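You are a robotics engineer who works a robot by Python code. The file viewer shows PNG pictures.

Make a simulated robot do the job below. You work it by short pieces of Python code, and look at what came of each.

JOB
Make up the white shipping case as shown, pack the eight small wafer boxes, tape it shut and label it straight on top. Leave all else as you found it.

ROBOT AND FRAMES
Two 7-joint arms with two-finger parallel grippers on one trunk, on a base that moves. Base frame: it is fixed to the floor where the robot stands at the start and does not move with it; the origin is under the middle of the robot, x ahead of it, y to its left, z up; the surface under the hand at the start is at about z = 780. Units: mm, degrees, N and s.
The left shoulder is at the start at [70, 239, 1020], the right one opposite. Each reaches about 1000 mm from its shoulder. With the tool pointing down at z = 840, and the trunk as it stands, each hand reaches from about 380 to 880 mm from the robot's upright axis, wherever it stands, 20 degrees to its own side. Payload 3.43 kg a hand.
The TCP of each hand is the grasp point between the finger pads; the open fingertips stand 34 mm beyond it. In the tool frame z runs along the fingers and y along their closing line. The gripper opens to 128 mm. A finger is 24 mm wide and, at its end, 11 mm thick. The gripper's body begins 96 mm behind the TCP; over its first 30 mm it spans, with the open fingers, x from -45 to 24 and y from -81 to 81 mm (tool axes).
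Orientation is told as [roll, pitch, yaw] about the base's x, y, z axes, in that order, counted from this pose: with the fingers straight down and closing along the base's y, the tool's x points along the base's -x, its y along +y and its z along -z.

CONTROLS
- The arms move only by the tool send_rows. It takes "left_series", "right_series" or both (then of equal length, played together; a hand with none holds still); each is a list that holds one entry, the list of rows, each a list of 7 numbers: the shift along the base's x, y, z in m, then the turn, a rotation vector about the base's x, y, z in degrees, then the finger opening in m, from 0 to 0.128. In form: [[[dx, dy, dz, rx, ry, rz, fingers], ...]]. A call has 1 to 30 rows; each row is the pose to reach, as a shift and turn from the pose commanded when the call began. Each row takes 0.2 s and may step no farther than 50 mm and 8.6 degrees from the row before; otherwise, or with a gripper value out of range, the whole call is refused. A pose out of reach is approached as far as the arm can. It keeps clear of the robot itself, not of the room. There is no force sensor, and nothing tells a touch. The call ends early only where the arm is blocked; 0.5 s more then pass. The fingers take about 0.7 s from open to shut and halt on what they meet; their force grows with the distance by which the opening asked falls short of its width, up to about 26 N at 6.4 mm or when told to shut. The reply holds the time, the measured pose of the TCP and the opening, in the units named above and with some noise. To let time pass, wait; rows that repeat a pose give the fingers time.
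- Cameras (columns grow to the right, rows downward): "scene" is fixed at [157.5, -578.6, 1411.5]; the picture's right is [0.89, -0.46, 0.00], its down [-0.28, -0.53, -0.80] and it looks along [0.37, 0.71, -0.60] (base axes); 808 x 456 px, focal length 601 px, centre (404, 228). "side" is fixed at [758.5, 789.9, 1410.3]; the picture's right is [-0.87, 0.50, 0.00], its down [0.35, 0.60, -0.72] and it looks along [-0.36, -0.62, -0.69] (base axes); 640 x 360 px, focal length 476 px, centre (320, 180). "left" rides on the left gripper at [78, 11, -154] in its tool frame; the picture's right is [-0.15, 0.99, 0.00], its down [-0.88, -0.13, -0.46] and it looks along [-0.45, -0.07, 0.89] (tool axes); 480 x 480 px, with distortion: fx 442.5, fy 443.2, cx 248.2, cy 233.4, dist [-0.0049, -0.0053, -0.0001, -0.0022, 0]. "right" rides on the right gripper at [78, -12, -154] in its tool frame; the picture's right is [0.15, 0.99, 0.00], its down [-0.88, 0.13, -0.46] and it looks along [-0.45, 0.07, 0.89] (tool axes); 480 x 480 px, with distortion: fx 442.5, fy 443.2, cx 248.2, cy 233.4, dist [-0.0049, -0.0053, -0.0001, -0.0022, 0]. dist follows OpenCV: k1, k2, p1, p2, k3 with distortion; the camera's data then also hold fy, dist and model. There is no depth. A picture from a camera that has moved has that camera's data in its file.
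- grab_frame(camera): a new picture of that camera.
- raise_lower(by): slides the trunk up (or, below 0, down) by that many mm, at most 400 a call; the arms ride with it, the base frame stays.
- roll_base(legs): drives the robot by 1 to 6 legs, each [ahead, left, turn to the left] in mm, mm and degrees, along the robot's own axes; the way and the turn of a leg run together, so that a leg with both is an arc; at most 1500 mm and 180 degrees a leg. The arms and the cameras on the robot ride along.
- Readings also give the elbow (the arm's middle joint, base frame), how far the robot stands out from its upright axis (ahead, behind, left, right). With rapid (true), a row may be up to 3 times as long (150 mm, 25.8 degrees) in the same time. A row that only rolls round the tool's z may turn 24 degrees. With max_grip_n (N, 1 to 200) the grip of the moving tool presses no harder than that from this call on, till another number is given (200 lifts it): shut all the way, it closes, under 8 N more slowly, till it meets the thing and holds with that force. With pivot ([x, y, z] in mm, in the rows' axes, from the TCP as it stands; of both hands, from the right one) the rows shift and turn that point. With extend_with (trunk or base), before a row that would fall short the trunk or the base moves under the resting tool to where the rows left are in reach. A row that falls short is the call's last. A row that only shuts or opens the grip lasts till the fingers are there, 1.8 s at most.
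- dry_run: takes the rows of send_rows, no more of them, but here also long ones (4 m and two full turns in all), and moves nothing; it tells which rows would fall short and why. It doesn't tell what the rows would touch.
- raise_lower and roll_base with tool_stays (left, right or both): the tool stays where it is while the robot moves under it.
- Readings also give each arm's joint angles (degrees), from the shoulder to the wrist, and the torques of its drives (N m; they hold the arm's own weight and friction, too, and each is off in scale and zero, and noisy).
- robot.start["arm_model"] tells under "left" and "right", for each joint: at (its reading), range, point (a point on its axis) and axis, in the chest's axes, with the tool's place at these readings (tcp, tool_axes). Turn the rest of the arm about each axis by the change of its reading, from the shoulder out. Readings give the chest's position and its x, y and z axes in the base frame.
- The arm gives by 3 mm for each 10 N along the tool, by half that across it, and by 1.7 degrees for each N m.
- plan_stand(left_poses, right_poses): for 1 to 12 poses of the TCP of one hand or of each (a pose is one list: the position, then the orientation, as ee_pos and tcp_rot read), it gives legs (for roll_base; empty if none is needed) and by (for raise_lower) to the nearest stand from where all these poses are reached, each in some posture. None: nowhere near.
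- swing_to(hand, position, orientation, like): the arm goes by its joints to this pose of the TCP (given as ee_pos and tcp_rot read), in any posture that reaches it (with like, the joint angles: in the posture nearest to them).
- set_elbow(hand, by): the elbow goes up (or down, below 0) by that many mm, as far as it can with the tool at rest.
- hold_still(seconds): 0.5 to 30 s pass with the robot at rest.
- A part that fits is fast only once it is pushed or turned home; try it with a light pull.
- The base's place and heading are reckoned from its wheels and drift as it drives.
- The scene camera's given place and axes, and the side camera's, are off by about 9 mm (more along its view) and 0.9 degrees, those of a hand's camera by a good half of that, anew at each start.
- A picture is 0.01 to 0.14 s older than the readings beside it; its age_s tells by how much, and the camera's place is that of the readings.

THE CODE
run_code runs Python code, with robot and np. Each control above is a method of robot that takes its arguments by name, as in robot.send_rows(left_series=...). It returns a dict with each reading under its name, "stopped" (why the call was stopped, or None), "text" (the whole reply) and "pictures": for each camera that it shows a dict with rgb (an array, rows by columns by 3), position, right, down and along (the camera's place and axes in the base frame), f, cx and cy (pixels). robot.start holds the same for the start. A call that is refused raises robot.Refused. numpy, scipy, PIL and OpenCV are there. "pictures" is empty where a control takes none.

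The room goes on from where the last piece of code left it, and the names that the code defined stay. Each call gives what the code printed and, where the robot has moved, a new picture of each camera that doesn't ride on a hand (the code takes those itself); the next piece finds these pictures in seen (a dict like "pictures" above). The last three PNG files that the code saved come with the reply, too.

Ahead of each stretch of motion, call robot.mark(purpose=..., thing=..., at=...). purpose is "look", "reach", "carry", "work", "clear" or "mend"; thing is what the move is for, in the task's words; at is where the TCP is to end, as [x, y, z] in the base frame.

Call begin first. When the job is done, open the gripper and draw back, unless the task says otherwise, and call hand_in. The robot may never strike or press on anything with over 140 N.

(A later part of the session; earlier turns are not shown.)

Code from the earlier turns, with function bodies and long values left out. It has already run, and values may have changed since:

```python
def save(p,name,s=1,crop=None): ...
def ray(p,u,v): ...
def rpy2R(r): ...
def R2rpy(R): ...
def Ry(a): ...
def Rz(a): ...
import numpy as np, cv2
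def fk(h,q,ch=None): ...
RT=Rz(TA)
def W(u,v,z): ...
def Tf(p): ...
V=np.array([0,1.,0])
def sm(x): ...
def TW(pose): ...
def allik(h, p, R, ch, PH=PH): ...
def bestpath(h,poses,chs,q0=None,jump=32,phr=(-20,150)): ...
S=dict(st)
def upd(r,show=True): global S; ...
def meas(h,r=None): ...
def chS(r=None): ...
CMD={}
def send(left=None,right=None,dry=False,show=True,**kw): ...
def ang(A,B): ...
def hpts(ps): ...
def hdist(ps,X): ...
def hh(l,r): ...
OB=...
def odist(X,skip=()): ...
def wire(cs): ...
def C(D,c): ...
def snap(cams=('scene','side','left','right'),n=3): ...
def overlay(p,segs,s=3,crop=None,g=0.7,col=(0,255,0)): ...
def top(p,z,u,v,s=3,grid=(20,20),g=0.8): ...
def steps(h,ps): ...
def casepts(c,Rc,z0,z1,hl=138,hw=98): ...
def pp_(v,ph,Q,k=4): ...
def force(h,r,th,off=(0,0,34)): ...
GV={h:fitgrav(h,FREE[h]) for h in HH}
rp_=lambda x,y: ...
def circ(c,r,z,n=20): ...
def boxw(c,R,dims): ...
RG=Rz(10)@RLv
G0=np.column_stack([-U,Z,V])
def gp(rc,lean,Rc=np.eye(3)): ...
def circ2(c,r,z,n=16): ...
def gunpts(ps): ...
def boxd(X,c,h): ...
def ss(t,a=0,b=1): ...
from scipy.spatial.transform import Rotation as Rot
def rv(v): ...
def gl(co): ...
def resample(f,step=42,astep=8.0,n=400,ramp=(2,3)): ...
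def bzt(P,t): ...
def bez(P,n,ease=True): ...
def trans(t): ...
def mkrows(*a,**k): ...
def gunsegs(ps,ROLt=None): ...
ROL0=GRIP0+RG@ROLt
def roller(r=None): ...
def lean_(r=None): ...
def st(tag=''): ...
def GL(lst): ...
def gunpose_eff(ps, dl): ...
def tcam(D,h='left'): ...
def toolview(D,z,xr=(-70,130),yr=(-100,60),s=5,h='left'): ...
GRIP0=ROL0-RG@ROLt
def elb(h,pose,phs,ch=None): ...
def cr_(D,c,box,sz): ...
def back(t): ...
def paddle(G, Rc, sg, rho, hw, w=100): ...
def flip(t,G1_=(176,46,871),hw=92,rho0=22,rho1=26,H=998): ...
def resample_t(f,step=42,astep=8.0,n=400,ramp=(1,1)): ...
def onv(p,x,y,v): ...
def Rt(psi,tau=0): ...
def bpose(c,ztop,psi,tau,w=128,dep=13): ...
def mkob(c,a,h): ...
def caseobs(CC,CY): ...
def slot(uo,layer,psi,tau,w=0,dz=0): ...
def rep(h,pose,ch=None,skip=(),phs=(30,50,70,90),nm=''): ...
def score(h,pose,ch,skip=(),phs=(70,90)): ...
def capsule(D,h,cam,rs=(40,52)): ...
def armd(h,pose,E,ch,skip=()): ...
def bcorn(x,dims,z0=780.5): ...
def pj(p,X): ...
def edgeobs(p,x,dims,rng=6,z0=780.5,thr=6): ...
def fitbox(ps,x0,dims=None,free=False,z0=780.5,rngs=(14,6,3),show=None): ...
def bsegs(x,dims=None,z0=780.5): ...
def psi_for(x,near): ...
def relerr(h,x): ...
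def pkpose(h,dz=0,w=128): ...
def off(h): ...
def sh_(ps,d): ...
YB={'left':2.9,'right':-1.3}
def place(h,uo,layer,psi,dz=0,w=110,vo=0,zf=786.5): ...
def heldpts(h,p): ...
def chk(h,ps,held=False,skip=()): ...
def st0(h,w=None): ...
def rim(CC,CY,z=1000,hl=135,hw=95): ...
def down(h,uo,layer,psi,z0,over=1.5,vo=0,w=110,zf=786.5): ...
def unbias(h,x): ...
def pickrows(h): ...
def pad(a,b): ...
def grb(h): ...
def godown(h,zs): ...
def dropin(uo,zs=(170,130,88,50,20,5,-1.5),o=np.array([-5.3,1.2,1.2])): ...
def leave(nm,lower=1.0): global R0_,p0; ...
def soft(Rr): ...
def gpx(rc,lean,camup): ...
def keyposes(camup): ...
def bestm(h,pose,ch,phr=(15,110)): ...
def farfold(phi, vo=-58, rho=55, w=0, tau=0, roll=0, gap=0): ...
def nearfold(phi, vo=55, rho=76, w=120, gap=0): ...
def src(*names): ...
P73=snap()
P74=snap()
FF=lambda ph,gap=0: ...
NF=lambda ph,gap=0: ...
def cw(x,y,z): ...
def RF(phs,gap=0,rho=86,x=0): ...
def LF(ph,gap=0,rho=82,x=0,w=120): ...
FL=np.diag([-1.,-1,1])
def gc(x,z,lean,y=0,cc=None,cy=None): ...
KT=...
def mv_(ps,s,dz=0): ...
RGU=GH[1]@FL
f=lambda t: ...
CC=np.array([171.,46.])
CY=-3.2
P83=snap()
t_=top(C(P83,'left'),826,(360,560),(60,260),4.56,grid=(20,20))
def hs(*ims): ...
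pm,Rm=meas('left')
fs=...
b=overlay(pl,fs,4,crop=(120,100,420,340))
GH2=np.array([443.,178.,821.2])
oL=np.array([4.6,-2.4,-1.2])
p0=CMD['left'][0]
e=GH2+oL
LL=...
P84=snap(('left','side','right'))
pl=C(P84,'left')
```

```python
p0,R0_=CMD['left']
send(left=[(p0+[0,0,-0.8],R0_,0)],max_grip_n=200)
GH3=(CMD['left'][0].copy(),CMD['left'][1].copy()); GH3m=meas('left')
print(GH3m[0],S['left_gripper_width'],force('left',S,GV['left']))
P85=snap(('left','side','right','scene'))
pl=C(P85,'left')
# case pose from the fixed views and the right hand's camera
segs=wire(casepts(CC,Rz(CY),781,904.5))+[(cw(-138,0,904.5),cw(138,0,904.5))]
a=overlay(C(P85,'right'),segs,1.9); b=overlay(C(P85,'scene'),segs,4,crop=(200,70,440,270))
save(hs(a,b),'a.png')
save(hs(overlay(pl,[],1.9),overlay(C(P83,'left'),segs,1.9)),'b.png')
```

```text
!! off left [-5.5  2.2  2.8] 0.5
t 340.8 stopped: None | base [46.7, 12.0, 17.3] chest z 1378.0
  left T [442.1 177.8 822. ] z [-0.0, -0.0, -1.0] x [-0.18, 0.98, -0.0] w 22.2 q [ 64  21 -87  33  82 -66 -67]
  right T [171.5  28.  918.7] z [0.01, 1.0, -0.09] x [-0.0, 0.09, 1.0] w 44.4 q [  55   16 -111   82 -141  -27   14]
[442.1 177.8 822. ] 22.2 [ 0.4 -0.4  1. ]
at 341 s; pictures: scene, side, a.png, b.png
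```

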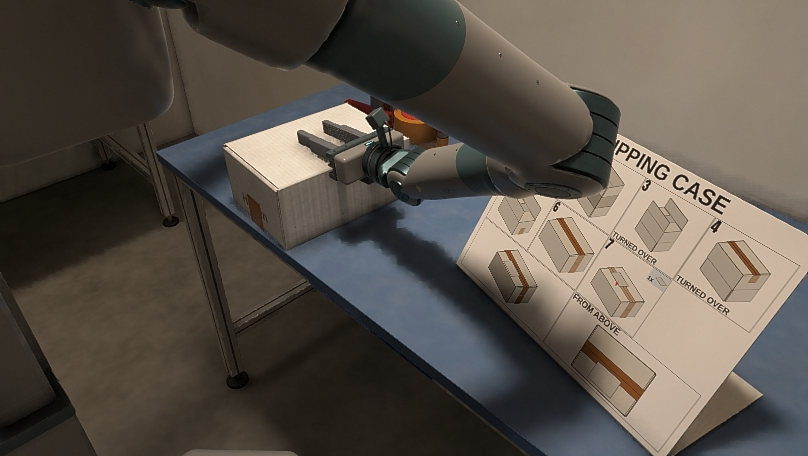

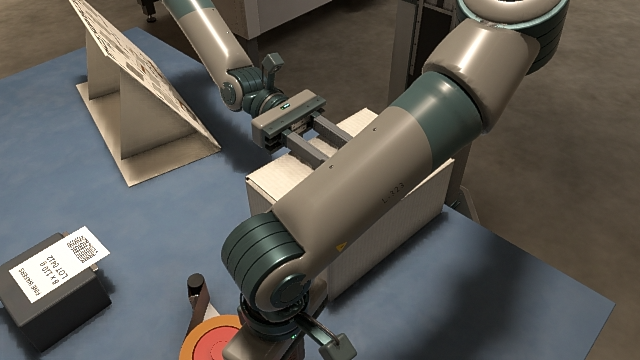

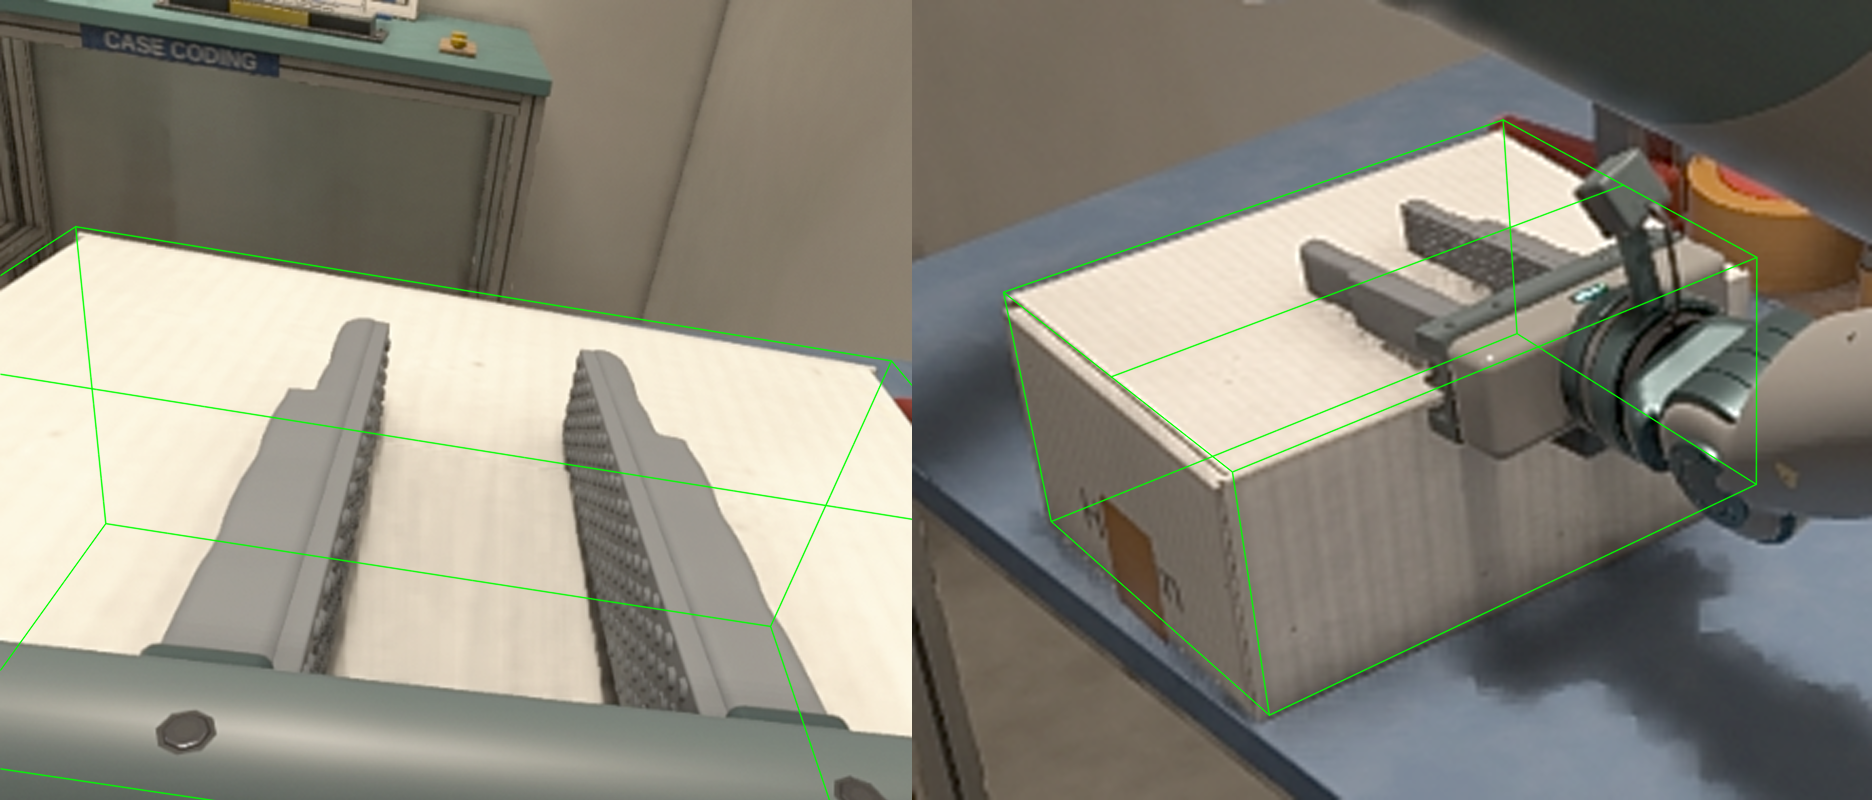

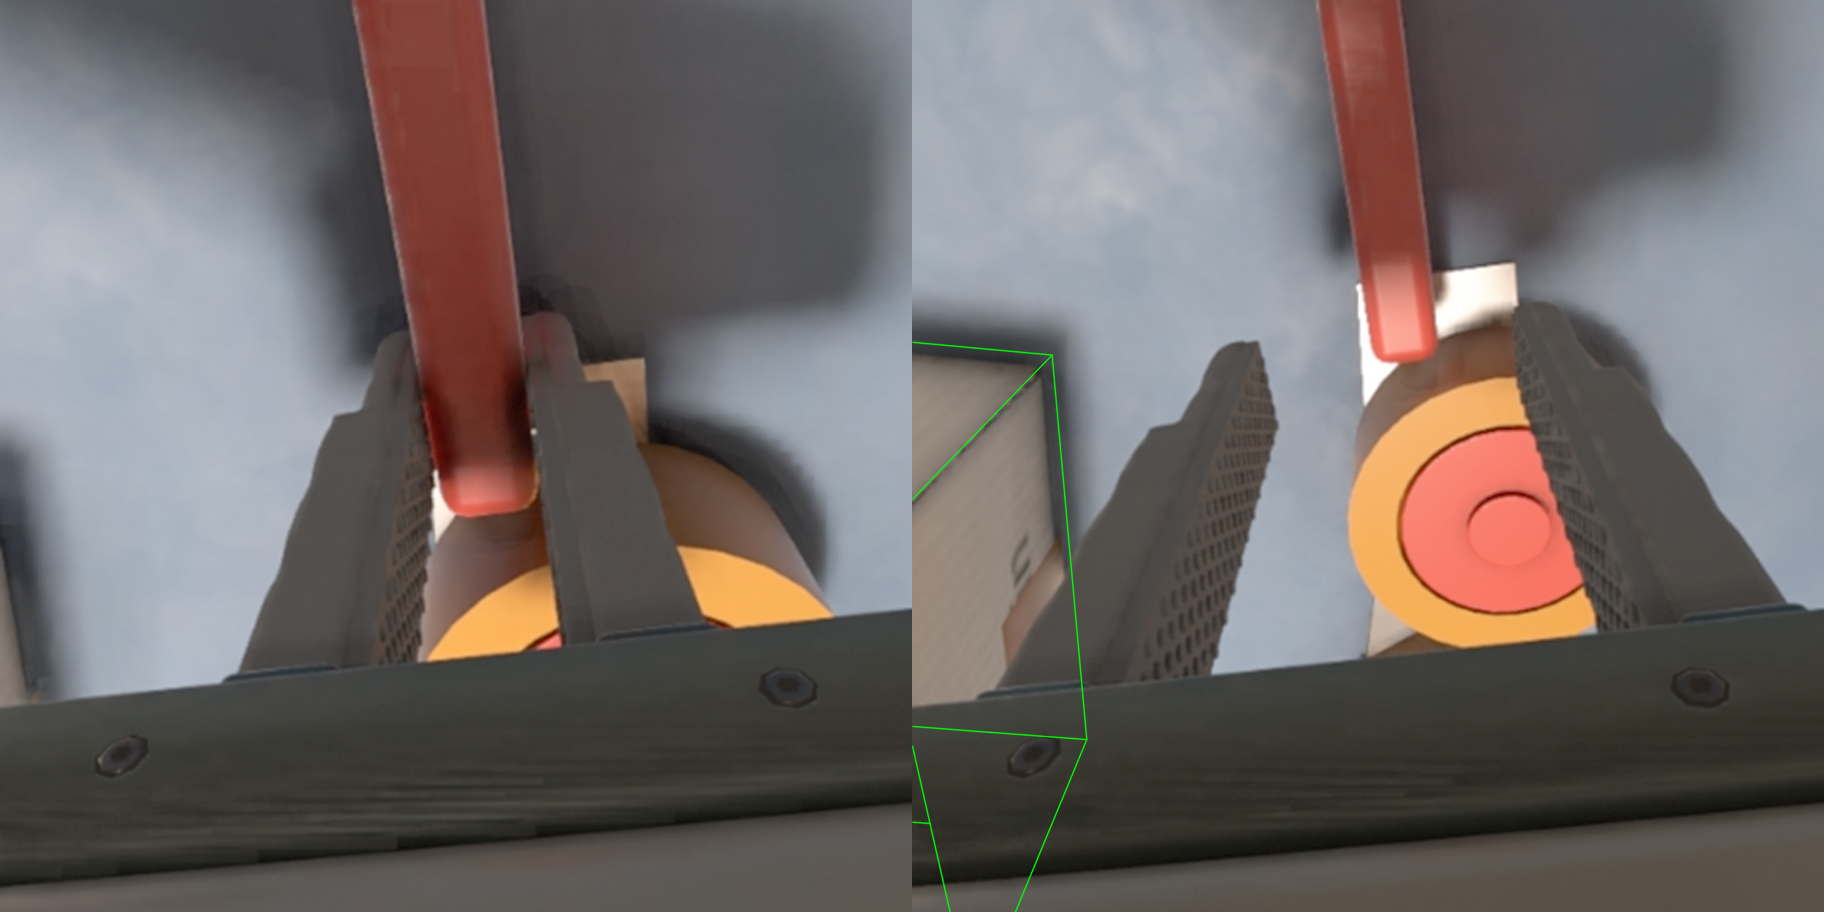

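```python
CC=np.array([170.,45.5]); CY=-3.8; ZTOP=905.
OB['case']=(cw(0,0,843),Rz(CY),np.array([138,98.5,62.]))
ROLu=np.array([-184.7,-32,11.8])
def gc(x,z,lean,y=0):
    R=Rz(CY)@Ry(lean)@G0@RG@FL; return (cw(x,y,z)-R@ROLu,R,0)
def rol(r=None):
    p,R=meas('left',r); q=p+R@ROLu; return np.r_[(Rz(-CY)@(q-[CC[0],CC[1],0]))[:2],q[2]]
def rolc():
    p,R=CMD['left']; q=p+R@ROLu; return np.r_[(Rz(-CY)@(q-[CC[0],CC[1],0]))[:2],q[2]]
def ln(R=None):
    R=meas('left')[1] if R is None else R; a=Rz(-CY)@R@FL@RG.T@V; return np.degrees(np.arctan2(a[0],a[2]))
def stt(tag=''):
    print(tag,'roller',rol(),'cmd',rolc(),'lean %.1f'%ln(),'tq',S['left_joint torques'],'F',force('left',S,GV['left']),'FR',force('right',S,GV['right']),'w',S['left_gripper_width'])
def gchk(ps,skip=('gun',)):
    o=[]
    for p in ps:
        X=gunpts((p[0],p[1]@FL)); d=odist(X,skip=skip); e=odist(hpts((p[0],p[1],22)),skip=skip)
        o.append('%s%d/%s%d/r%d/z%d'%(d[0][:3],d[1],e[0][:3],e[1],min(hdist(CMD['right']+(44,),X),hh((p[0],p[1],22),CMD['right']+(44,))),X[:,2].min()))
    print(' '.join(o))
e0=gc(-172,848,-22); s0=st0('left')
def carryR(t):
    yaw=170*ss(np.clip((t-0.1)/0.68,0,1)) if False else 170*float(np.clip((t-0.1)/0.7,0,1))
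    Ra=Rz(yaw)@s0[1]
    Rend0=Rz(170)@s0[1]; d=Rot.from_matrix(e0[1]@Rend0.T).as_rotvec()
    return Rot.from_rotvec(d*float(sm(np.clip((t-0.3)/0.65,0,1)))).as_matrix()@Ra
Pc=[s0[0],s0[0]+[0,5,170],np.array([400,290,1090.]),np.array([120,300,1120.]),np.array([-110,230,1080.]),e0[0]+[-22,10,12],e0[0]]
f=lambda t:(bzt(Pc,t),carryR(t),0)
LL=resample(f,44,8.2,ramp=(3,3)); print(len(LL),steps('left',LL))
gchk(LL)
pp_(*bestpath('left',[TW(p[:2]) for p in LL],[chS()]*len(LL),q0=np.array(S['left_joint angles'])))
print([np.round(p[0]).tolist() for p in LL[::3]])
send(left=LL,dry=True);
```

```text
30 (np.float64(38.5), np.float64(8.2))
dis121/cas62/r176/z789 cas123/cas72/r178/z811 cas119/cas93/r184/z843 cas113/cas105/r193/z880 cas112/cas105/r207/z905 cas110/cas104/r219/z928 cas110/cas105/r223/z948 cas113/cas110/r218/z967 cas117/cas118/r212/z983 cas122/cas128/r207/z996 cas129/cas139/r202/z1007 cas139/cas148/r200/z1015 cas150/cas155/r199/z1017 cas156/cas158/r199/z1016 cas157/cas160/r198/z1012 cas157/cas162/r197/z1004 cas156/cas161/r195/z995 cas151/cas156/r194/z985 cas141/cas149/r191/z973 cas129/cas141/r185/z962 cas116/cas138/r177/z951 cas93/cas139/r169/z940 cas69/cas144/r153/z921 cas44/cas150/r143/z902 cas16/cas151/r140/z884 cas11/cas152/r146/z869 cas31/cas144/r148/z858 cas34/cas116/r147/z851 cas29/cas98/r140/z844 cas23/cas92/r135/z839
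   margin 15 [70, 70, 70, 70, 60, 60, 60, 55]
     [ 60  19 -66  29  64 -72 -71]
     [ 62  33 -63  59  65 -87 -48]
     [ 59  47 -57  84  68 -97  -6]
     [ 45  61 -42 108  78 -98  32]
     [  5  60   4 121  91 -99  54]
     [-22  51  27 125 107 -93  68]
     [-31  39  29 123 119 -94  81]
     [-30  27  18 118 122 -95  81]
     [-29  28  16 118 122 -94  80]
[[448.0, 176.0, 830.0], [435.0, 193.0, 920.0], [393.0, 220.0, 989.0], [322.0, 242.0, 1037.0], [231.0, 250.0, 1066.0], [141.0, 244.0, 1077.0], [63.0, 225.0, 1077.0], [-2.0, 196.0, 1070.0], [-49.0, 159.0, 1058.0], [-78.0, 101.0, 1035.0]]
every row is in reach
at 341 s; pictures: scene, side
```

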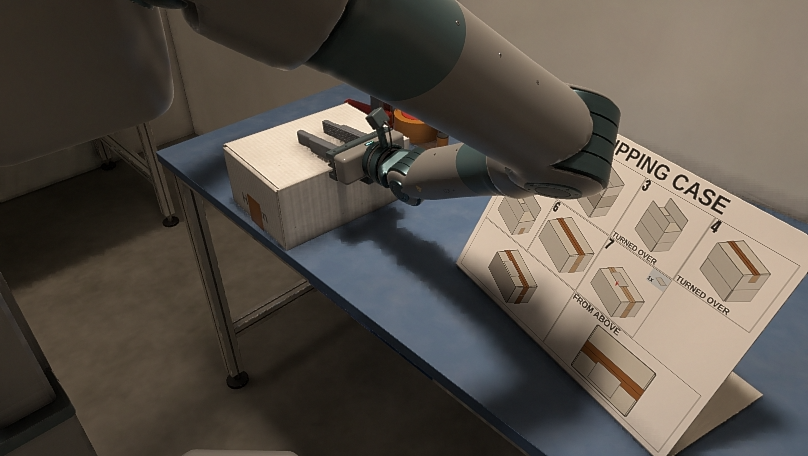

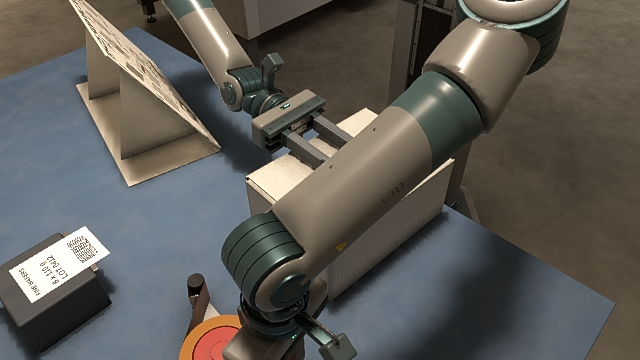

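```python
def inchest(D,cam,px):
    p=C(D,cam); o,d=ray(p,*px); cp,cR=chS(D['S']); return cR.T@(W(*o)-cp), cR.T@(RT@d)
for D,pxs in((P74,[(171,60),(172,105),(120,142),(30,160)]),(P73,[(284,10),(268,48),(215,80),(160,86)])):
    for px in pxs:
        o,d=inchest(D,'scene',px)
        print(px,[np.round(o+d*(y-o[1])/d[1]).tolist() for y in(-200,-150,-100,0,100,150)])
e0=gc(-172,848,-22)
Pc=[s0[0],s0[0]+[0,5,170],np.array([400,290,1090.]),np.array([100,310,1120.]),np.array([-130,290,1090.]),e0[0]+[-16,110,20],e0[0]]
f=lambda t:(bzt(Pc,t),carryR(t),0)
LL=resample(f,44,8.2,ramp=(3,3)); print(len(LL),steps('left',LL))
gchk(LL)
cp,cR=chS()
for p in LL[-8:]:
    X=np.array([cR.T@(W(*x)-cp) for x in gunpts((p[0],p[1]@FL))[::3]]); i=X[:,0].argmin(); j=X[:,2].argmax(); print(np.round(X[i]),np.round(X[j]))
```

```text
(171, 60) [[82.0, -200.0, -117.0], [102.0, -150.0, -136.0], [122.0, -100.0, -155.0], [163.0, 0.0, -192.0], [203.0, 100.0, -230.0], [223.0, 150.0, -249.0]]
(172, 105) [[75.0, -200.0, -149.0], [94.0, -150.0, -172.0], [113.0, -100.0, -195.0], [152.0, 0.0, -240.0], [191.0, 100.0, -286.0], [210.0, 150.0, -308.0]]
(120, 142) [[32.0, -200.0, -164.0], [46.0, -150.0, -188.0], [60.0, -100.0, -213.0], [88.0, 0.0, -262.0], [116.0, 100.0, -311.0], [130.0, 150.0, -335.0]]
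(30, 160) [[-26.0, -200.0, -156.0], [-18.0, -150.0, -179.0], [-11.0, -100.0, -202.0], [3.0, 0.0, -249.0], [18.0, 100.0, -296.0], [25.0, 150.0, -320.0]]
(284, 10) [[9.0, -200.0, -121.0], [75.0, -150.0, -144.0], [140.0, -100.0, -168.0], [271.0, 0.0, -216.0], [401.0, 100.0, -263.0], [467.0, 150.0, -287.0]]
(268, 48) [[-20.0, -200.0, -146.0], [41.0, -150.0, -173.0], [102.0, -100.0, -201.0], [224.0, 0.0, -256.0], [346.0, 100.0, -310.0], [407.0, 150.0, -338.0]]
(215, 80) [[-91.0, -200.0, -149.0], [-41.0, -150.0, -177.0], [10.0, -100.0, -205.0], [111.0, 0.0, -261.0], [212.0, 100.0, -316.0], [263.0, 150.0, -344.0]]
(160, 86) [[-146.0, -200.0, -133.0], [-103.0, -150.0, -159.0], [-61.0, -100.0, -184.0], [24.0, 0.0, -235.0], [109.0, 100.0, -286.0], [152.0, 150.0, -312.0]]
31 (np.float64(42.7), np.float64(8.2))
dis121/cas62/r176/z789 cas123/cas72/r178/z811 cas119/cas93/r184/z843 cas113/cas104/r193/z880 cas111/cas105/r207/z905 cas110/cas103/r219/z928 cas110/cas105/r223/z949 cas112/cas111/r218/z967 cas116/cas121/r214/z983 cas124/cas134/r211/z997 cas134/cas146/r209/z1009 cas147/cas157/r210/z1016 cas160/cas165/r213/z1019 cas169/cas170/r216/z1018 cas172/cas174/r218/z1014 cas173/cas176/r220/z1007 cas173/cas178/r222/z999 cas172/cas177/r225/z988 cas168/cas173/r226/z977 cas161/cas167/r224/z966 cas152/cas164/r221/z956 cas135/cas164/r216/z945 cas115/cas164/r205/z926 cas95/cas164/r195/z907 cas69/cas163/r188/z889 cas50/cas161/r186/z874 cas37/cas161/r174/z862 cas36/cas133/r152/z853 cas30/cas107/r145/z846 cas25/cas96/r138/z841 cas23/cas92/r135/z839
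[ 215.  397. -382.] [ 217.  309. -229.]
[ 194.  409. -394.] [ 216.  303. -224.]
[ 174.  388. -395.] [ 218.  297. -221.]
[ 160.  357. -404.] [ 214.  285. -223.]
[ 158.  309. -420.] [ 208.  257. -232.]
[ 161.  275. -429.] [ 211.  229. -239.]
[ 165.  254. -434.] [ 215.  207. -244.]
[ 166.  243. -436.] [ 216.  197. -246.]
at 341 s; pictures: none, as the robot has not moved
```

```python
send(left=LL[:30],dry=True)
robot.mark(purpose='carry',thing='tape gun to the near wall of the case',at=W(*e0[0]).tolist())
send(left=LL)
stt()
P86=snap()
gs=gunsegs((meas('left')[0],meas('left')[1]@FL)); segs=wire(casepts(CC,Rz(CY),781,904.5))
save(hs(overlay(C(P86,'scene'),gs+segs,3.6,crop=(90,40,350,290)),overlay(C(P86,'side'),gs+segs,3.6,crop=(330,0,590,250))),'a.png')
save(hs(overlay(C(P86,'left'),gs+segs,1.9),overlay(C(P86,'right'),segs,1.9)),'b.png')
```

```text
every row is in reach
!! off left [-4.3  2.7  0.6] 0.7
!! off left [-13.4  71.3  26.9] 8.1
STOPPED t: 352.5
left_ee_pos: [172.2, 361.3, 1048.9]
left_tcp_rot: [-53.7, 76.3, 48.5]
left_gripper_width: 22.2
left_joint angles: [93.0, 95.3, -147.8, 122.9, 164.8, -56.5, 31.6]
left_joint torques: [2.53, 0.18, 5.25, 4.44, 1.26, -1.15, 0.04]
left_elbow: [-101.1, 666.3, 1329.5]
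right_ee_pos: [451.2, 324.5, 919.7]
right_tcp_rot: [-0.7, 85.4, -73.6]
right_gripper_width: 44.3
right_joint angles: [56.9, 17.5, -110.6, 85.9, -138.9, -25.2, 13.1]
right_joint torques: [21.34, -0.68, 6.35, 4.13, -0.02, -0.02, -0.12]
right_elbow: [543.1, -187.1, 1119.6]
left joints allow a turn about the tool's z of: [0.0, 0.0]
t 352.5 stopped: stopped in row 15 (left hand): the arm was blocked; the commanded pose is now the measured one | base [46.7, 12.0, 17.3] chest z 1357.1
  left T [ -83.8  144.6 1048.9] z [-0.07, -0.99, -0.14] x [-0.2, -0.12, 0.97] w 22.2 q [  93   95 -148  123  165  -56   32]
  right T [172.1  27.6 919.7] z [-0.0, 1.0, -0.08] x [0.0, 0.08, 1.0] w 44.3 q [  57   18 -111   86 -139  -25   13]
 roller [-192.7   94.6  873.9] cmd [-192.7   94.6  873.9] lean -21.3 tq [2.53, 0.18, 5.25, 4.44, 1.26, -1.15, 0.04] F [-0.4 -0.6  4.1] FR [ 0.8  0.9 -4.8] w 22.2
at 353 s; pictures: scene, side, a.png, b.png
```

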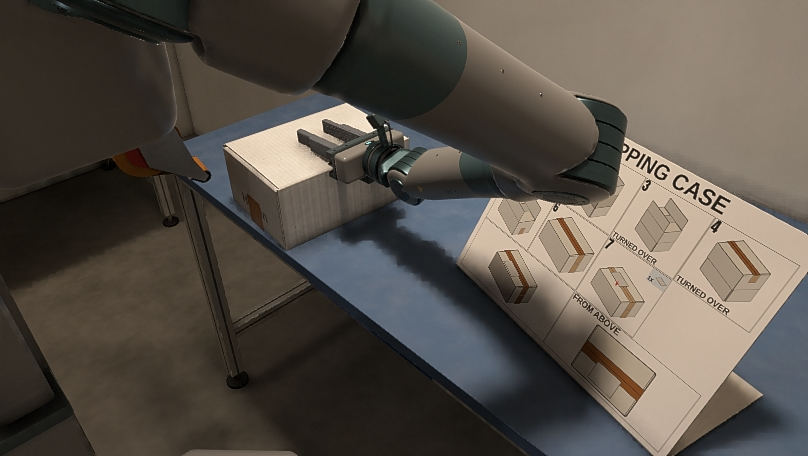

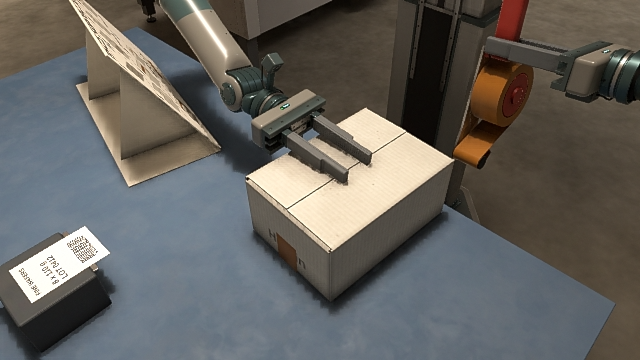

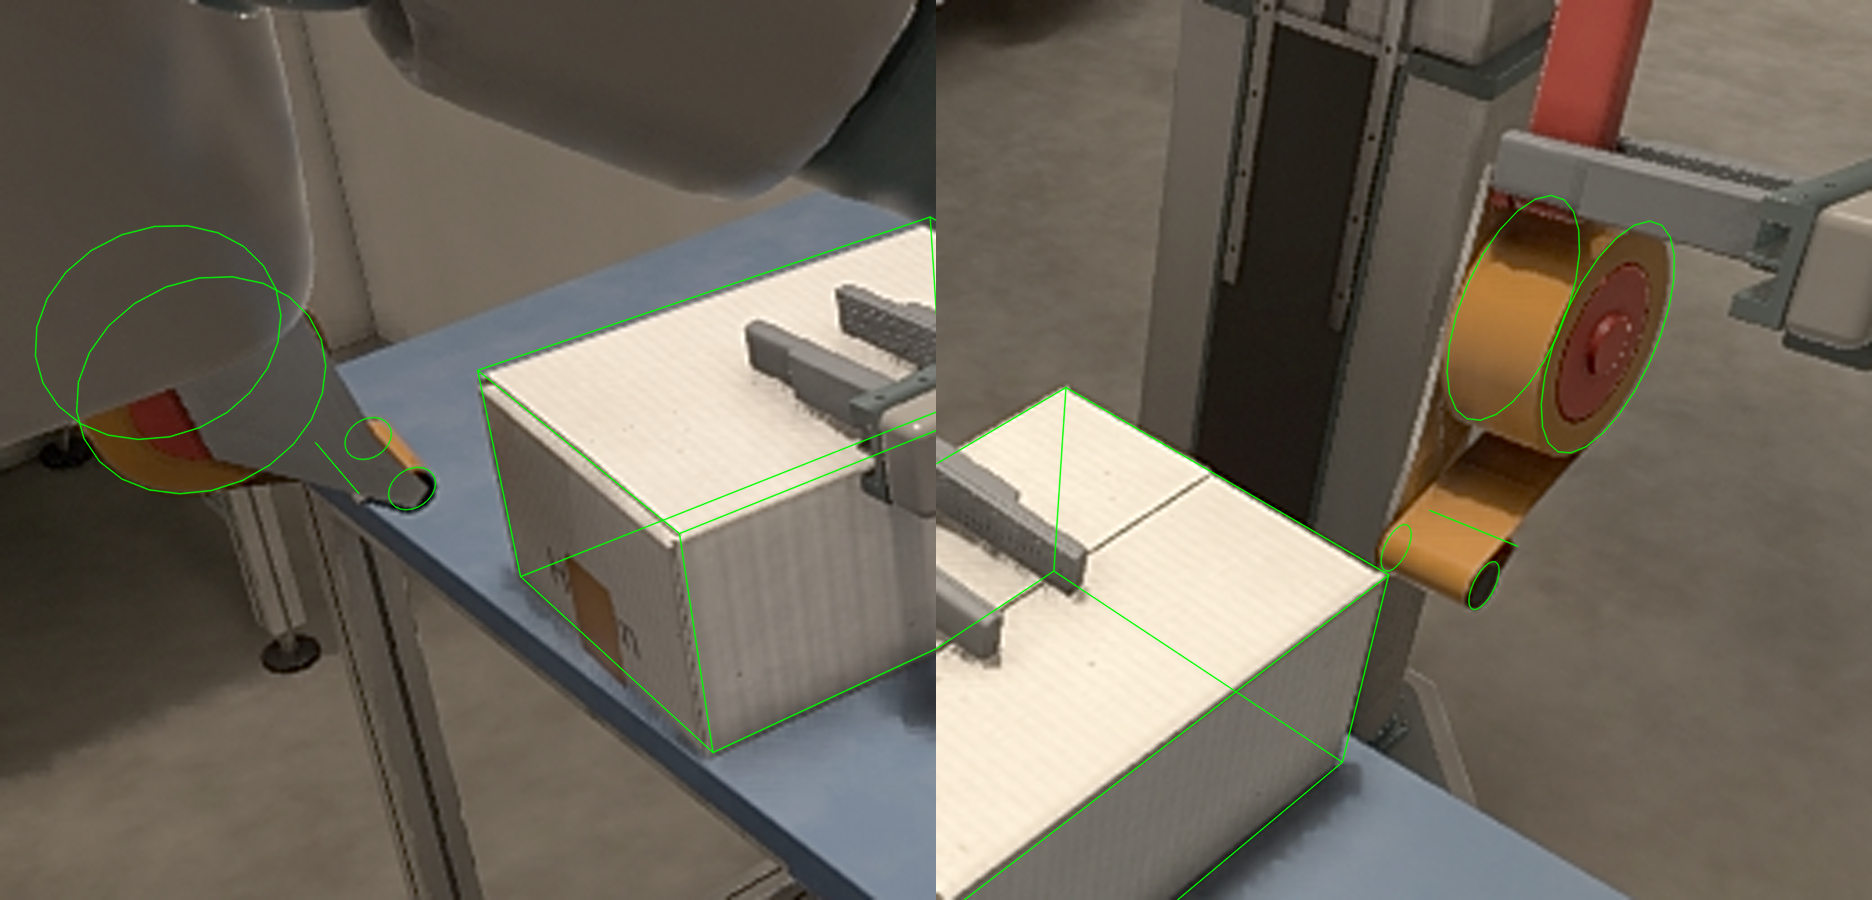

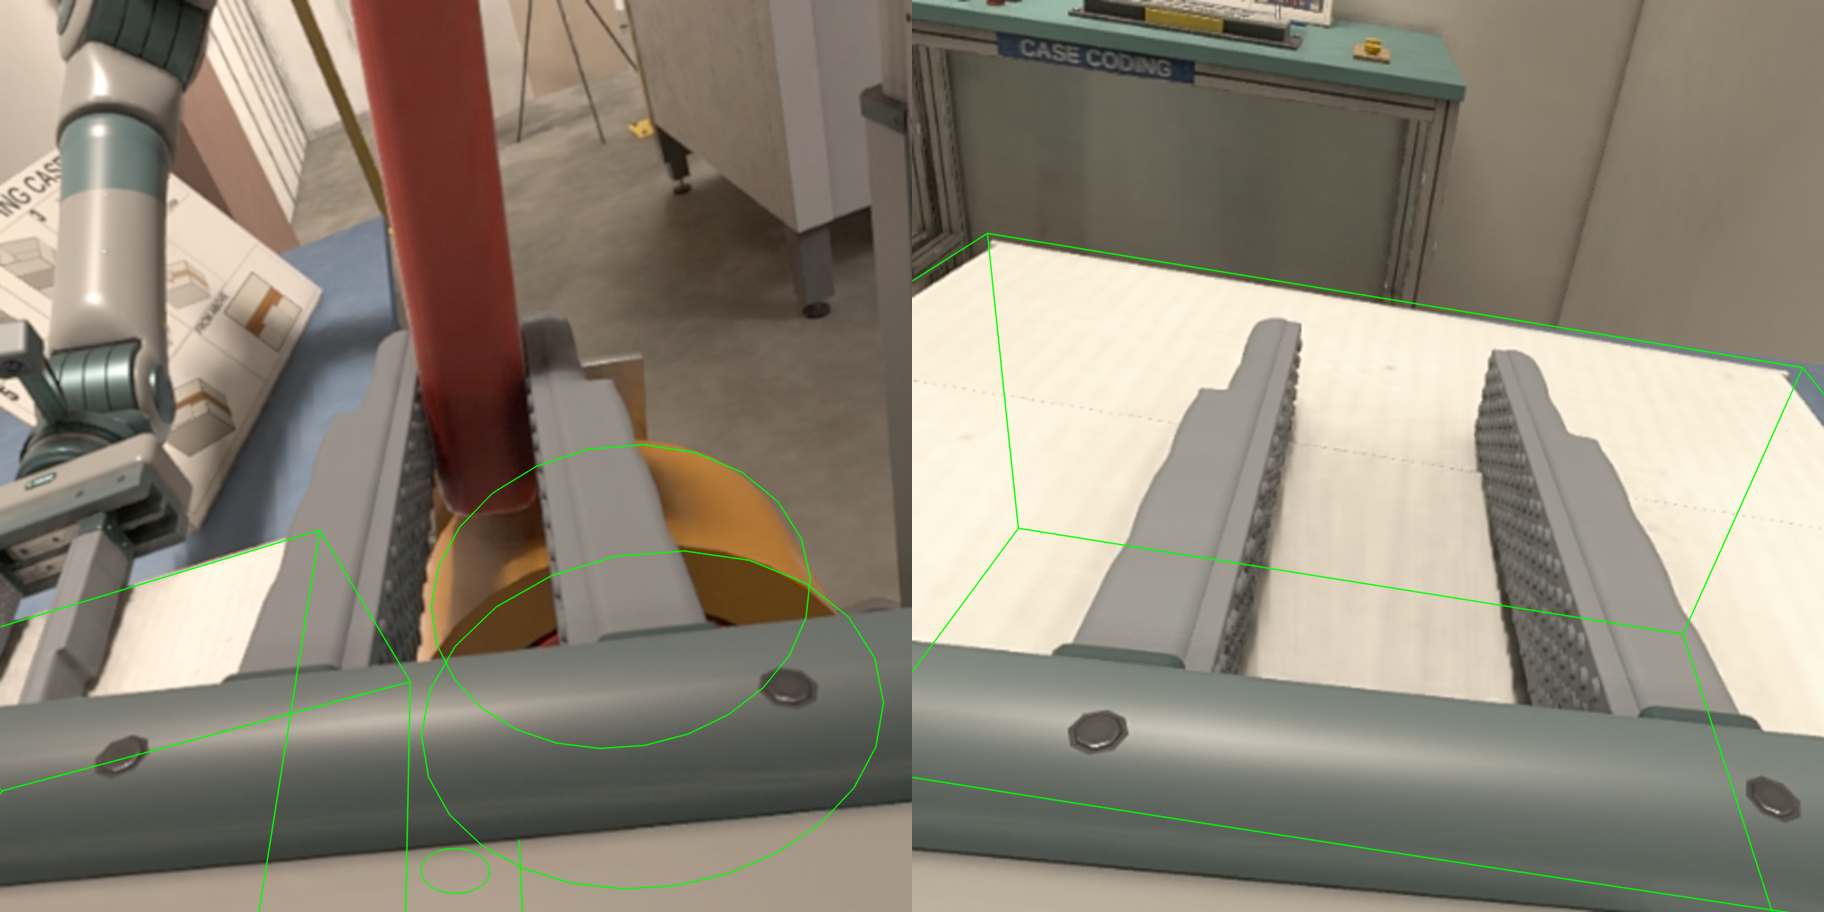

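```python
print(robot.start['arm_model']['left']['range'])
print(S['text'][-700:])
def showik(h,pose,ch=None,rng=range(-30,181,10)):
    Q,M,E=allik(h,*TW(pose[:2]),ch or chS())
    for ph in rng:
        i=int((ph+180)//5)%72; print(ph,np.round(Tf(E[i])).astype(int),' | '.join('%s m%d'%(Q[b,i].round().astype(int).tolist(),M[b,i]) for b in range(4) if M[b,i]>-25))
print(Tf(np.array(S['left_elbow'])))
showik('left',meas('left'))
print(); showik('left',e0)
```

```text
[[-66.0, 170.0], [-23.0, 147.0], [-147.0, 147.0], [2.0, 144.0], [-164.0, 164.0], [-115.0, 115.0], [-172.0, 172.0]]
01.1, 666.3, 1329.5]
right_ee_pos: [451.2, 324.5, 919.7]
right_tcp_rot: [-0.7, 85.4, -73.6]
right_gripper_width: 44.3
right_joint angles: [56.9, 17.5, -110.6, 85.9, -138.9, -25.2, 13.1]
right_joint torques: [21.34, -0.68, 6.35, 4.13, -0.02, -0.02, -0.12]
right_elbow: [543.1, -187.1, 1119.6]
left joints allow a turn about the tool's z of: [0.0, 0.0]
trunk travel left (down, up): [-838.0, 102.0]
robot x, y, heading: [46.7, 12.0, 17.3]
stands out: [542.0, 299.0, 745.0, 418.0]
chest position: [50.6, 16.0, 1357.1]
chest axes: [[0.9552, 0.2961, -0.0026], [-0.2961, 0.9552, -0.0017], [0.0019, 0.0024, 1.0]]
stopped in row 15 (left hand): the arm was blocked; the commanded pose is now the measured one
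[-255.7  516.3 1329.5]
-30 [-78  63 959] 
-20 [-128   76  942] 
-10 [-177   95  932] 
0 [-225  121  929] 
10 [-270  151  934] [-7, 5, 53, 122, -55, 137, -63] m-22 | [-7, 5, 53, 122, 125, -137, 117] m-22
20 [-309  185  946] [167, 170, -133, 122, -57, 129, -70] m-23 | [167, 170, -133, 122, 123, -129, 110] m-23 | [-13, 10, 47, 122, -57, 129, -70] m-14 | [-13, 10, 47, 122, 123, -129, 110] m-14
30 [-344  223  964] [161, 165, -138, 122, -58, 121, -76] m-17 | [161, 165, -138, 122, 122, -121, 104] m-17 | [-19, 15, 42, 122, -58, 121, -76] m-6 | [-19, 15, 42, 122, 122, -121, 104] m-6
40 [-371  262  989] [156, 159, -143, 122, -57, 113, -82] m-11 | [156, 159, -143, 122, 123, -113, 98] m-11 | [-24, 21, 37, 122, -57, 113, -82] m1 | [-24, 21, 37, 122, 123, -113, 98] m1
50 [-391  302 1019] [151, 152, -147, 122, -56, 105, -88] m-5 | [151, 152, -147, 122, 124, -105, 92] m-5 | [-29, 28, 33, 122, -56, 105, -88] m9 | [-29, 28, 33, 122, 124, -105, 92] m9
60 [-402  342 1054] [147, 146, -151, 122, -54, 97, -93] m-4 | [147, 146, -151, 122, 126, -97, 87] m-4 | [-33, 34, 29, 122, -54, 97, -93] m17 | [-33, 34, 29, 122, 126, -97, 87] m17
70 [-405  380 1092] [142, 139, -155, 122, -51, 90, -99] m-7 | [142, 139, -155, 122, 129, -90, 81] m-7 | [-38, 41, 25, 122, -51, 90, -99] m21 | [-38, 41, 25, 122, 129, -90, 81] m21
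80 [-399  415 1133] [138, 132, -158, 122, -47, 83, -105] m-11 | [138, 132, -158, 122, 133, -83, 75] m-11 | [-42, 48, 22, 122, -47, 83, -105] m21 | [-42, 48, 22, 122, 133, -83, 75] m21
90 [-385  446 1174] [133, 125, -161, 122, -43, 76, -112] m-14 | [133, 125, -161, 122, 137, -76, 68] m-14 | [-47, 55, 19, 122, -43, 76, -112] m19 | [-47, 55, 19, 122, 137, -76, 68] m19
100 [-363  473 1216] [129, 117, -163, 122, -38, 70, -120] m-16 | [129, 117, -163, 122, 142, -70, 60] m-16 | [-51, 63, 17, 122, -38, 70, -120] m14 | [-51, 63, 17, 122, 142, -70, 60] m14
110 [-333  493 1256] [124, 110, -165, 122, -31, 64, -128] m-18 | [124, 110, -165, 122, 149, -64, 52] m-18 | [-56, 70, 15, 122, -31, 64, -128] m9 | [-56, 70, 15, 122, 149, -64, 52] m9
120 [-297  508 1293] [116, 102, -164, 122, -24, 60, -138] m-17 | [116, 102, -164, 122, 156, -60, 42] m-17 | [-64, 78, 16, 122, -24, 60, -138] m2 | [-64, 78, 16, 122, 156, -60, 42] m2
130 [-256  516 1327] [97, 95, -152, 122, -15, 57, -148] m-4 | [97, 95, -152, 122, 165, -57, 32] m-4 | [-83, 85, 28, 122, -15, 57, -148] m-16 | [-83, 85, 28, 122, 165, -57, 32] m-16
140 [-210  516 1355] [-23, 94, -38, 122, -6, 55, -159] m12 | [-23, 94, -38, 122, 174, -55, 21] m-10 | [157, 86, 142, 122, -6, 55, -159] m4 | [157, 86, 142, 122, 174, -55, 21] m-10
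150 [-162  510 1378] [-51, 101, -17, 122, 4, 55, -171] m1 | [-51, 101, -17, 122, -176, -55, 9] m-11 | [129, 79, 163, 122, 4, 55, -171] m-16 | [129, 79, 163, 122, -176, -55, 9] m-16
160 [-112  497 1395] [-59, 108, -15, 122, 14, 57, 178] m-5 | [-59, 108, -15, 122, -166, -57, -2] m-2 | [121, 72, 165, 122, 14, 57, 178] m-18 | [121, 72, 165, 122, -166, -57, -2] m-18
170 [ -63  478 1405] [-65, 116, -16, 122, 22, 60, 167] m1 | [-65, 116, -16, 122, -158, -60, -13] m1 | [115, 64, 164, 122, 22, 60, 167] m-16 | [115, 64, 164, 122, -158, -60, -13] m-16
180 [ -15  453 1408] [-70, 123, -18, 122, 30, 64, 157] m-3 | [-70, 123, -18, 122, -150, -64, -23] m-3 | [110, 57, 162, 122, 30, 64, 157] m-14 | [110, 57, 162, 122, -150, -64, -23] m-14

-30 [-129  -14  954] 
-20 [-177    4  940] 
-10 [-224   30  932] 
0 [-267   62  930] [-7, -7, 49, 121, -63, 138, -69] m-23 | [-7, -7, 49, 121, 117, -138, 111] m-23
10 [-305   99  934] [-13, -1, 42, 121, -64, 130, -75] m-14 | [-13, -1, 42, 121, 116, -130, 105] m-14
20 [-337  141  944] [-17, 5, 36, 121, -64, 121, -80] m-6 | [-17, 5, 36, 121, 116, -121, 100] m-6
30 [-363  185  959] [158, 169, -150, 121, -63, 113, -85] m-22 | [158, 169, -150, 121, 117, -113, 95] m-22 | [-22, 11, 30, 121, -63, 113, -85] m2 | [-22, 11, 30, 121, 117, -113, 95] m2
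40 [-381  231  980] [155, 162, -155, 121, -61, 104, -89] m-15 | [155, 162, -155, 121, 119, -104, 91] m-15 | [-25, 18, 25, 121, -61, 104, -89] m10 | [-25, 18, 25, 121, 119, -104, 91] m10
50 [-391  277 1005] [152, 155, -161, 121, -58, 96, -94] m-13 | [152, 155, -161, 121, 122, -96, 86] m-13 | [-28, 25, 19, 121, -58, 96, -94] m18 | [-28, 25, 19, 121, 122, -96, 86] m18
60 [-392  322 1034] [149, 148, -166, 121, -55, 88, -99] m-18 | [149, 148, -166, 121, 125, -88, 81] m-18 | [-31, 32, 14, 121, -55, 88, -99] m23 | [-31, 32, 14, 121, 125, -88, 81] m23
70 [-385  365 1066] [147, 140, -171, 121, -52, 81, -105] m-24 | [147, 140, -171, 121, 128, -81, 75] m-24 | [-33, 40, 9, 121, -52, 81, -105] m23 | [-33, 40, 9, 121, 128, -81, 75] m23
80 [-370  404 1099] [-34, 47, 3, 121, -47, 74, -111] m23 | [-34, 47, 3, 121, 133, -74, 69] m23
90 [-347  437 1134] [-34, 55, -3, 121, -41, 67, -119] m23 | [-34, 55, -3, 121, 139, -67, 61] m23
100 [-316  465 1169] [148, 117, 169, 121, -34, 61, -127] m-21 | [148, 117, 169, 121, 146, -61, 53] m-21 | [-32, 63, -11, 121, -34, 61, -127] m23 | [-32, 63, -11, 121, 146, -61, 53] m18
110 [-280  486 1202] [154, 110, 157, 121, -26, 56, -137] m-9 | [154, 110, 157, 121, 154, -56, 43] m-9 | [-26, 70, -23, 121, -26, 56, -137] m23 | [-26, 70, -23, 121, 154, -56, 43] m9
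120 [-238  499 1233] [168, 104, 137, 121, -16, 53, -147] m1 | [168, 104, 137, 121, 164, -53, 33] m0 | [-12, 76, -43, 121, -16, 53, -147] m23 | [-12, 76, -43, 121, 164, -53, 33] m0
130 [-193  504 1261] [22, 80, -83, 121, -6, 51, -159] m12 | [22, 80, -83, 121, 174, -51, 21] m-10
140 [-145  501 1285] [61, 78, -128, 121, 5, 51, -171] m0 | [61, 78, -128, 121, -175, -51, 9] m-11
150 [ -96  490 1304] [80, 72, -153, 121, 16, 53, 177] m-5 | [80, 72, -153, 121, -164, -53, -3] m-5
160 [ -48  472 1318] [88, 65, -166, 121, 25, 56, 166] m-18 | [88, 65, -166, 121, -155, -56, -14] m-18
170 [  -2  446 1326] [-90, 123, 5, 121, 33, 61, 156] m-23 | [-90, 123, 5, 121, -147, -61, -24] m-23
180 [  41  414 1329] [-89, 131, -1, 121, 41, 66, 148] m-23 | [-89, 131, -1, 121, -139, -66, -32] m-23
at 353 s; pictures: none, as the robot has not moved
```

```python
q0=np.array(S['left_joint angles'])
def fkT(h,q,ch=None):
    p,R,pts,axs=fk(h,q,ch or chS()); return Tf(p),RT.T@R
def simswing(q0,q1,n=12):
    ps=[fkT('left',q0+(q1-q0)*t)+(0,) for t in np.linspace(0,1,n+1)]
    print([np.round(p[0]).astype(int).tolist() for p in ps[::2]]); gchk(ps)
    cp,cR=chS(); o=[]
    for p in ps:
        X=(np.array([W(*x) for x in gunpts((p[0],p[1]@FL))[::3]])-cp)@cR
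        o.append(int(np.linalg.norm(np.maximum(np.abs(X-[-20,0,0])-[135,170,215],0),axis=1).min()))
    print('chest',o); return ps
def iksol(h,pose,ph,like):
    Q,M,E=allik(h,*TW(pose[:2]),chS()); i=int((ph+180)//5); b=np.argmin(np.abs(Q[:,i]-like).sum(1)); return Q[b,i],M[b,i]
for tgt in(gc(-176,848,-22),gc(-185,870,-22,y=40)):
    for ph in(70,100,110):
        q1,m=iksol('left',tgt,ph,np.array([-31,40,9,121,130,-80,75])); print(ph,q1.round(),m); simswing(q0,q1)
```

```text
70 [-33.  39.   9. 121. 128. -81.  75.] 22.74211047876321
[[-87, 143, 1051], [-77, 122, 1059], [-73, 77, 1061], [-71, 30, 1064], [-65, 3, 1066], [-59, 14, 1054], [-74, 74, 1022]]
cas46/cas159/r166/z863 cas36/cas153/r159/z868 cas26/cas146/r149/z871 cas19/cas138/r133/z874 cas14/cas134/r123/z877 cas10/cas127/r113/z883 cas6/cas116/r92/z889 cas1/cas107/r74/z896 cas2/cas99/r64/z898 cas0/cas96/r60/z894 cas0/cas97/r66/z883 cas0/cas97/r83/z864 cas27/cas92/r138/z839
chest [116, 111, 102, 92, 83, 77, 75, 77, 80, 86, 93, 98, 101]
100 [-33.  62. -10. 121. 145. -62.  53.] 18.7479572512932
[[-87, 143, 1051], [-81, 134, 1049], [-76, 108, 1045], [-75, 76, 1041], [-73, 51, 1038], [-71, 48, 1033], [-74, 74, 1022]]
cas46/cas159/r166/z863 cas43/cas155/r164/z863 cas36/cas147/r160/z861 cas30/cas138/r154/z859 cas26/cas129/r147/z858 cas22/cas121/r137/z856 cas20/cas115/r132/z856 cas18/cas110/r124/z856 cas16/cas105/r114/z857 cas15/cas101/r108/z856 cas15/cas98/r108/z852 cas19/cas96/r116/z847 cas27/cas92/r138/z839
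chest [116, 114, 109, 103, 97, 91, 87, 86, 87, 89, 92, 96, 101]
110 [-28.  70. -21. 121. 153. -57.  44.] 10.635020816288147
[[-87, 143, 1051], [-82, 138, 1048], [-78, 119, 1043], [-75, 94, 1037], [-74, 71, 1033], [-73, 62, 1029], [-74, 74, 1022]]
cas46/cas159/r166/z863 cas43/cas156/r165/z862 cas40/cas150/r162/z860 cas33/cas141/r157/z857 cas30/cas132/r153/z855 cas27/cas124/r147/z853 cas24/cas117/r142/z851 cas23/cas111/r137/z850 cas21/cas107/r135/z849 cas21/cas103/r127/z848 cas21/cas99/r124/z847 cas23/cas95/r127/z844 cas27/cas92/r138/z839
chest [116, 115, 112, 108, 103, 98, 95, 92, 91, 92, 94, 97, 101]
70 [-36.  39.  18. 121. 132. -87.  77.] 23.39898898729922
[[-87, 143, 1051], [-74, 122, 1065], [-66, 78, 1074], [-62, 37, 1082], [-56, 19, 1086], [-53, 44, 1074], [-81, 114, 1044]]
cas46/cas159/r166/z863 cas34/cas156/r156/z872 cas22/cas151/r144/z878 cas14/cas145/r127/z885 cas8/cas142/r117/z892 cas6/cas137/r105/z900 cas8/cas126/r85/z909 cas12/cas119/r69/z916 cas15/cas114/r60/z919 cas11/cas113/r61/z916 cas0/cas116/r69/z904 cas0/cas121/r102/z884 cas36/cas125/r147/z861
chest [116, 113, 106, 98, 91, 86, 84, 86, 90, 94, 99, 104, 112]
100 [-42.  62.   4. 121. 147. -69.  55.] 17.08369328477272
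[[-87, 143, 1051], [-79, 134, 1055], [-74, 108, 1055], [-71, 79, 1056], [-70, 63, 1056], [-70, 72, 1052], [-81, 114, 1044]]
cas46/cas159/r166/z863 cas42/cas156/r163/z866 cas33/cas150/r157/z867 cas27/cas143/r150/z868 cas23/cas136/r141/z869 cas19/cas129/r131/z871 cas17/cas125/r126/z873 cas15/cas121/r120/z876 cas13/cas118/r112/z877 cas13/cas115/r110/z876 cas15/cas115/r117/z873 cas22/cas117/r132/z867 cas36/cas125/r147/z861
chest [116, 115, 111, 106, 101, 96, 93, 91, 92, 95, 98, 104, 112]
110 [-43.  69.  -3. 121. 154. -64.  46.] 10.159337053310537
[[-87, 143, 1051], [-81, 139, 1053], [-76, 120, 1052], [-74, 97, 1051], [-74, 82, 1050], [-74, 85, 1048], [-81, 114, 1044]]
cas46/cas159/r166/z863 cas43/cas157/r165/z864 cas38/cas153/r160/z865 cas32/cas146/r155/z865 cas28/cas139/r150/z865 cas25/cas132/r143/z865 cas23/cas126/r137/z866 cas22/cas122/r133/z867 cas21/cas119/r132/z869 cas21/cas117/r131/z868 cas23/cas116/r135/z867 cas28/cas117/r138/z864 cas36/cas125/r147/z861
chest [116, 116, 113, 110, 106, 101, 98, 97, 96, 98, 101, 105, 112]
at 353 s; pictures: none, as the robot has not moved
```

```python
CMD['right']=meas('right')
def swingclear(q0,q1,n=14):
    cp,cR=chS(); a=[];b=[]
    for t in np.linspace(0,1,n+1):
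        p=fkT('left',q0+(q1-q0)*t); p=(p[0]+dp,p[1]); X=gunpts((p[0],p[1]@FL))
        a.append(odist(X,skip=('gun',))[1]); Y=(np.array([W(*x) for x in X[::4]])-cp)@cR
        b.append(int(np.linalg.norm(np.maximum(np.abs(Y-[-20,0,0])-[135,170,215],0),axis=1).min()))
    return min(a),min(b)
dp=meas('left')[0]-fkT('left',q0)[0]; print(dp)
for ph in(70,80,90,100):
    o=[]
    for x,z,l in((-180,848,-22),(-195,848,-22),(-210,848,-22),(-200,840,-16),(-215,845,-14)):
        tgt=gc(x,z,l,y=10); q1,m=iksol('left',tgt,ph,np.array([-31,40,9,121,130,-80,75])); o.append((x,l,int(m))+swingclear(q0,q1))
    print(ph,o)
for k,v in KT.items():
    Q,M,E=allik('left',*TW(gc(*v)[:2]),chS()); o=[]
    for ph in(30,50,70,90,110):
        i=int((ph+180)//5); b=np.argmax(np.where(Q[:,i,5]<0,M[:,i],-99)); o.append('%d:%s m%d'%(ph,Q[b,i].round().astype(int).tolist() if M[b,i]>-50 else '',M[b,i]))
    print(k,' '.join(o))
```

```text
[ 3.1  1.2 -1.8]
70 [(-180, -22, 23, 0, 90), (-195, -22, 22, 0, 83), (-210, -22, 21, 0, 76), (-200, -16, 23, 0, 94), (-215, -14, 22, 5, 91)]
80 [(-180, -22, 23, 0, 90), (-195, -22, 22, 2, 82), (-210, -22, 21, 9, 74), (-200, -16, 23, 7, 94), (-215, -14, 22, 17, 90)]
90 [(-180, -22, 23, 4, 92), (-195, -22, 22, 12, 83), (-210, -22, 21, 20, 74), (-200, -16, 23, 17, 96), (-215, -14, 22, 26, 92)]
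100 [(-180, -22, 18, 12, 96), (-195, -22, 20, 21, 86), (-210, -22, 21, 29, 76), (-200, -16, 19, 25, 100), (-215, -14, 20, 32, 95)]
t0 30:[-21, 11, 30, 121, 117, -112, 95] m2 50:[-28, 25, 19, 121, 122, -96, 86] m19 70:[-32, 40, 8, 121, 129, -80, 75] m23 90:[-33, 55, -4, 121, 139, -67, 61] m23 110:[-25, 70, -24, 121, 154, -56, 43] m9
t1 30:[-14, 20, 24, 125, 122, -101, 118] m14 50:[-20, 34, 15, 125, 127, -85, 107] m19 70:[-23, 50, 4, 125, 136, -71, 94] m19 90:[-22, 65, -9, 125, 149, -59, 77] m15 110:[2, 79, -45, 125, 167, -51, 55] m-2
t2 30:[-5, 25, 16, 118, 121, -95, 135] m20 50:[-8, 40, 5, 118, 129, -79, 124] m25 70:[-7, 55, -9, 118, 140, -66, 111] m23 90:[4, 69, -32, 118, 156, -56, 92] m7 110:[51, 77, -90, 118, 177, -52, 70] m-12
t3 30:[19, 28, -2, 92, 119, -91, 138] m23 50:[22, 40, -19, 92, 132, -78, 128] m31 70:[31, 51, -41, 92, 148, -68, 116] m15 90:[49, 58, -72, 92, 167, -62, 100] m-3 110:[73, 58, -108, 92, -172, -62, 82] m-7
t35 30:[38, 25, -13, 62, 119, -94, 134] m20 50:[42, 33, -33, 62, 135, -85, 127] m29 70:[50, 40, -56, 62, 153, -79, 118] m11 90:[62, 43, -81, 62, 172, -75, 106] m-7 110:[74, 42, -107, 62, -169, -75, 95] m-4
t4 30: m-99 50: m-99 70: m-99 90: m-99 110: m-99
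t5 30: m-99 50: m-99 70: m-99 90: m-99 110: m-99
t6 30:[46, 21, -17, 40, 116, -99, 114] m15 50:[49, 26, -38, 40, 134, -93, 109] m21 70:[54, 30, -59, 40, 153, -88, 103] m11 90:[60, 32, -82, 40, 171, -86, 96] m-7 110:[67, 32, -105, 40, -170, -86, 88] m-5
t7 30: m-99 50: m-99 70: m-99 90: m-99 110: m-99
at 353 s; pictures: none, as the robot has not moved
```

```python
tgt=gc(-200,846,-17,y=10); q1,m=iksol('left',tgt,100,np.array([-31,40,9,121,130,-80,75])); print(q1.round(),m,swingclear(q0,q1))
pb,Rb=TW(tgt[:2]); rpy=R2rpy(Rb); print(rpy,ang(rpy2R(rpy),Rb))
robot.mark(purpose='mend',thing='left arm with the tape gun, stopped at a joint limit',at=pb.tolist())
try:
    r=robot.swing_to(hand='left',position=[float(x) for x in pb],orientation=[float(x) for x in rpy],like=[float(x) for x in q1]); upd(r); CMD['left']=tgt[:2]
    print(off('left'),ang(meas('left')[1],CMD['left'][1]),Tf(np.array(S['left_elbow']))); stt()
except robot.Refused as ex: print('refused',ex)
```

```text
[-37.  61.  -5. 121. 145. -64.  59.] 19.359296783534546 (25, 97)
[-90.   83.   13.2] 8.682045774965477e-15
refused it found no way there; nothing moved
at 353 s; pictures: scene, side
```

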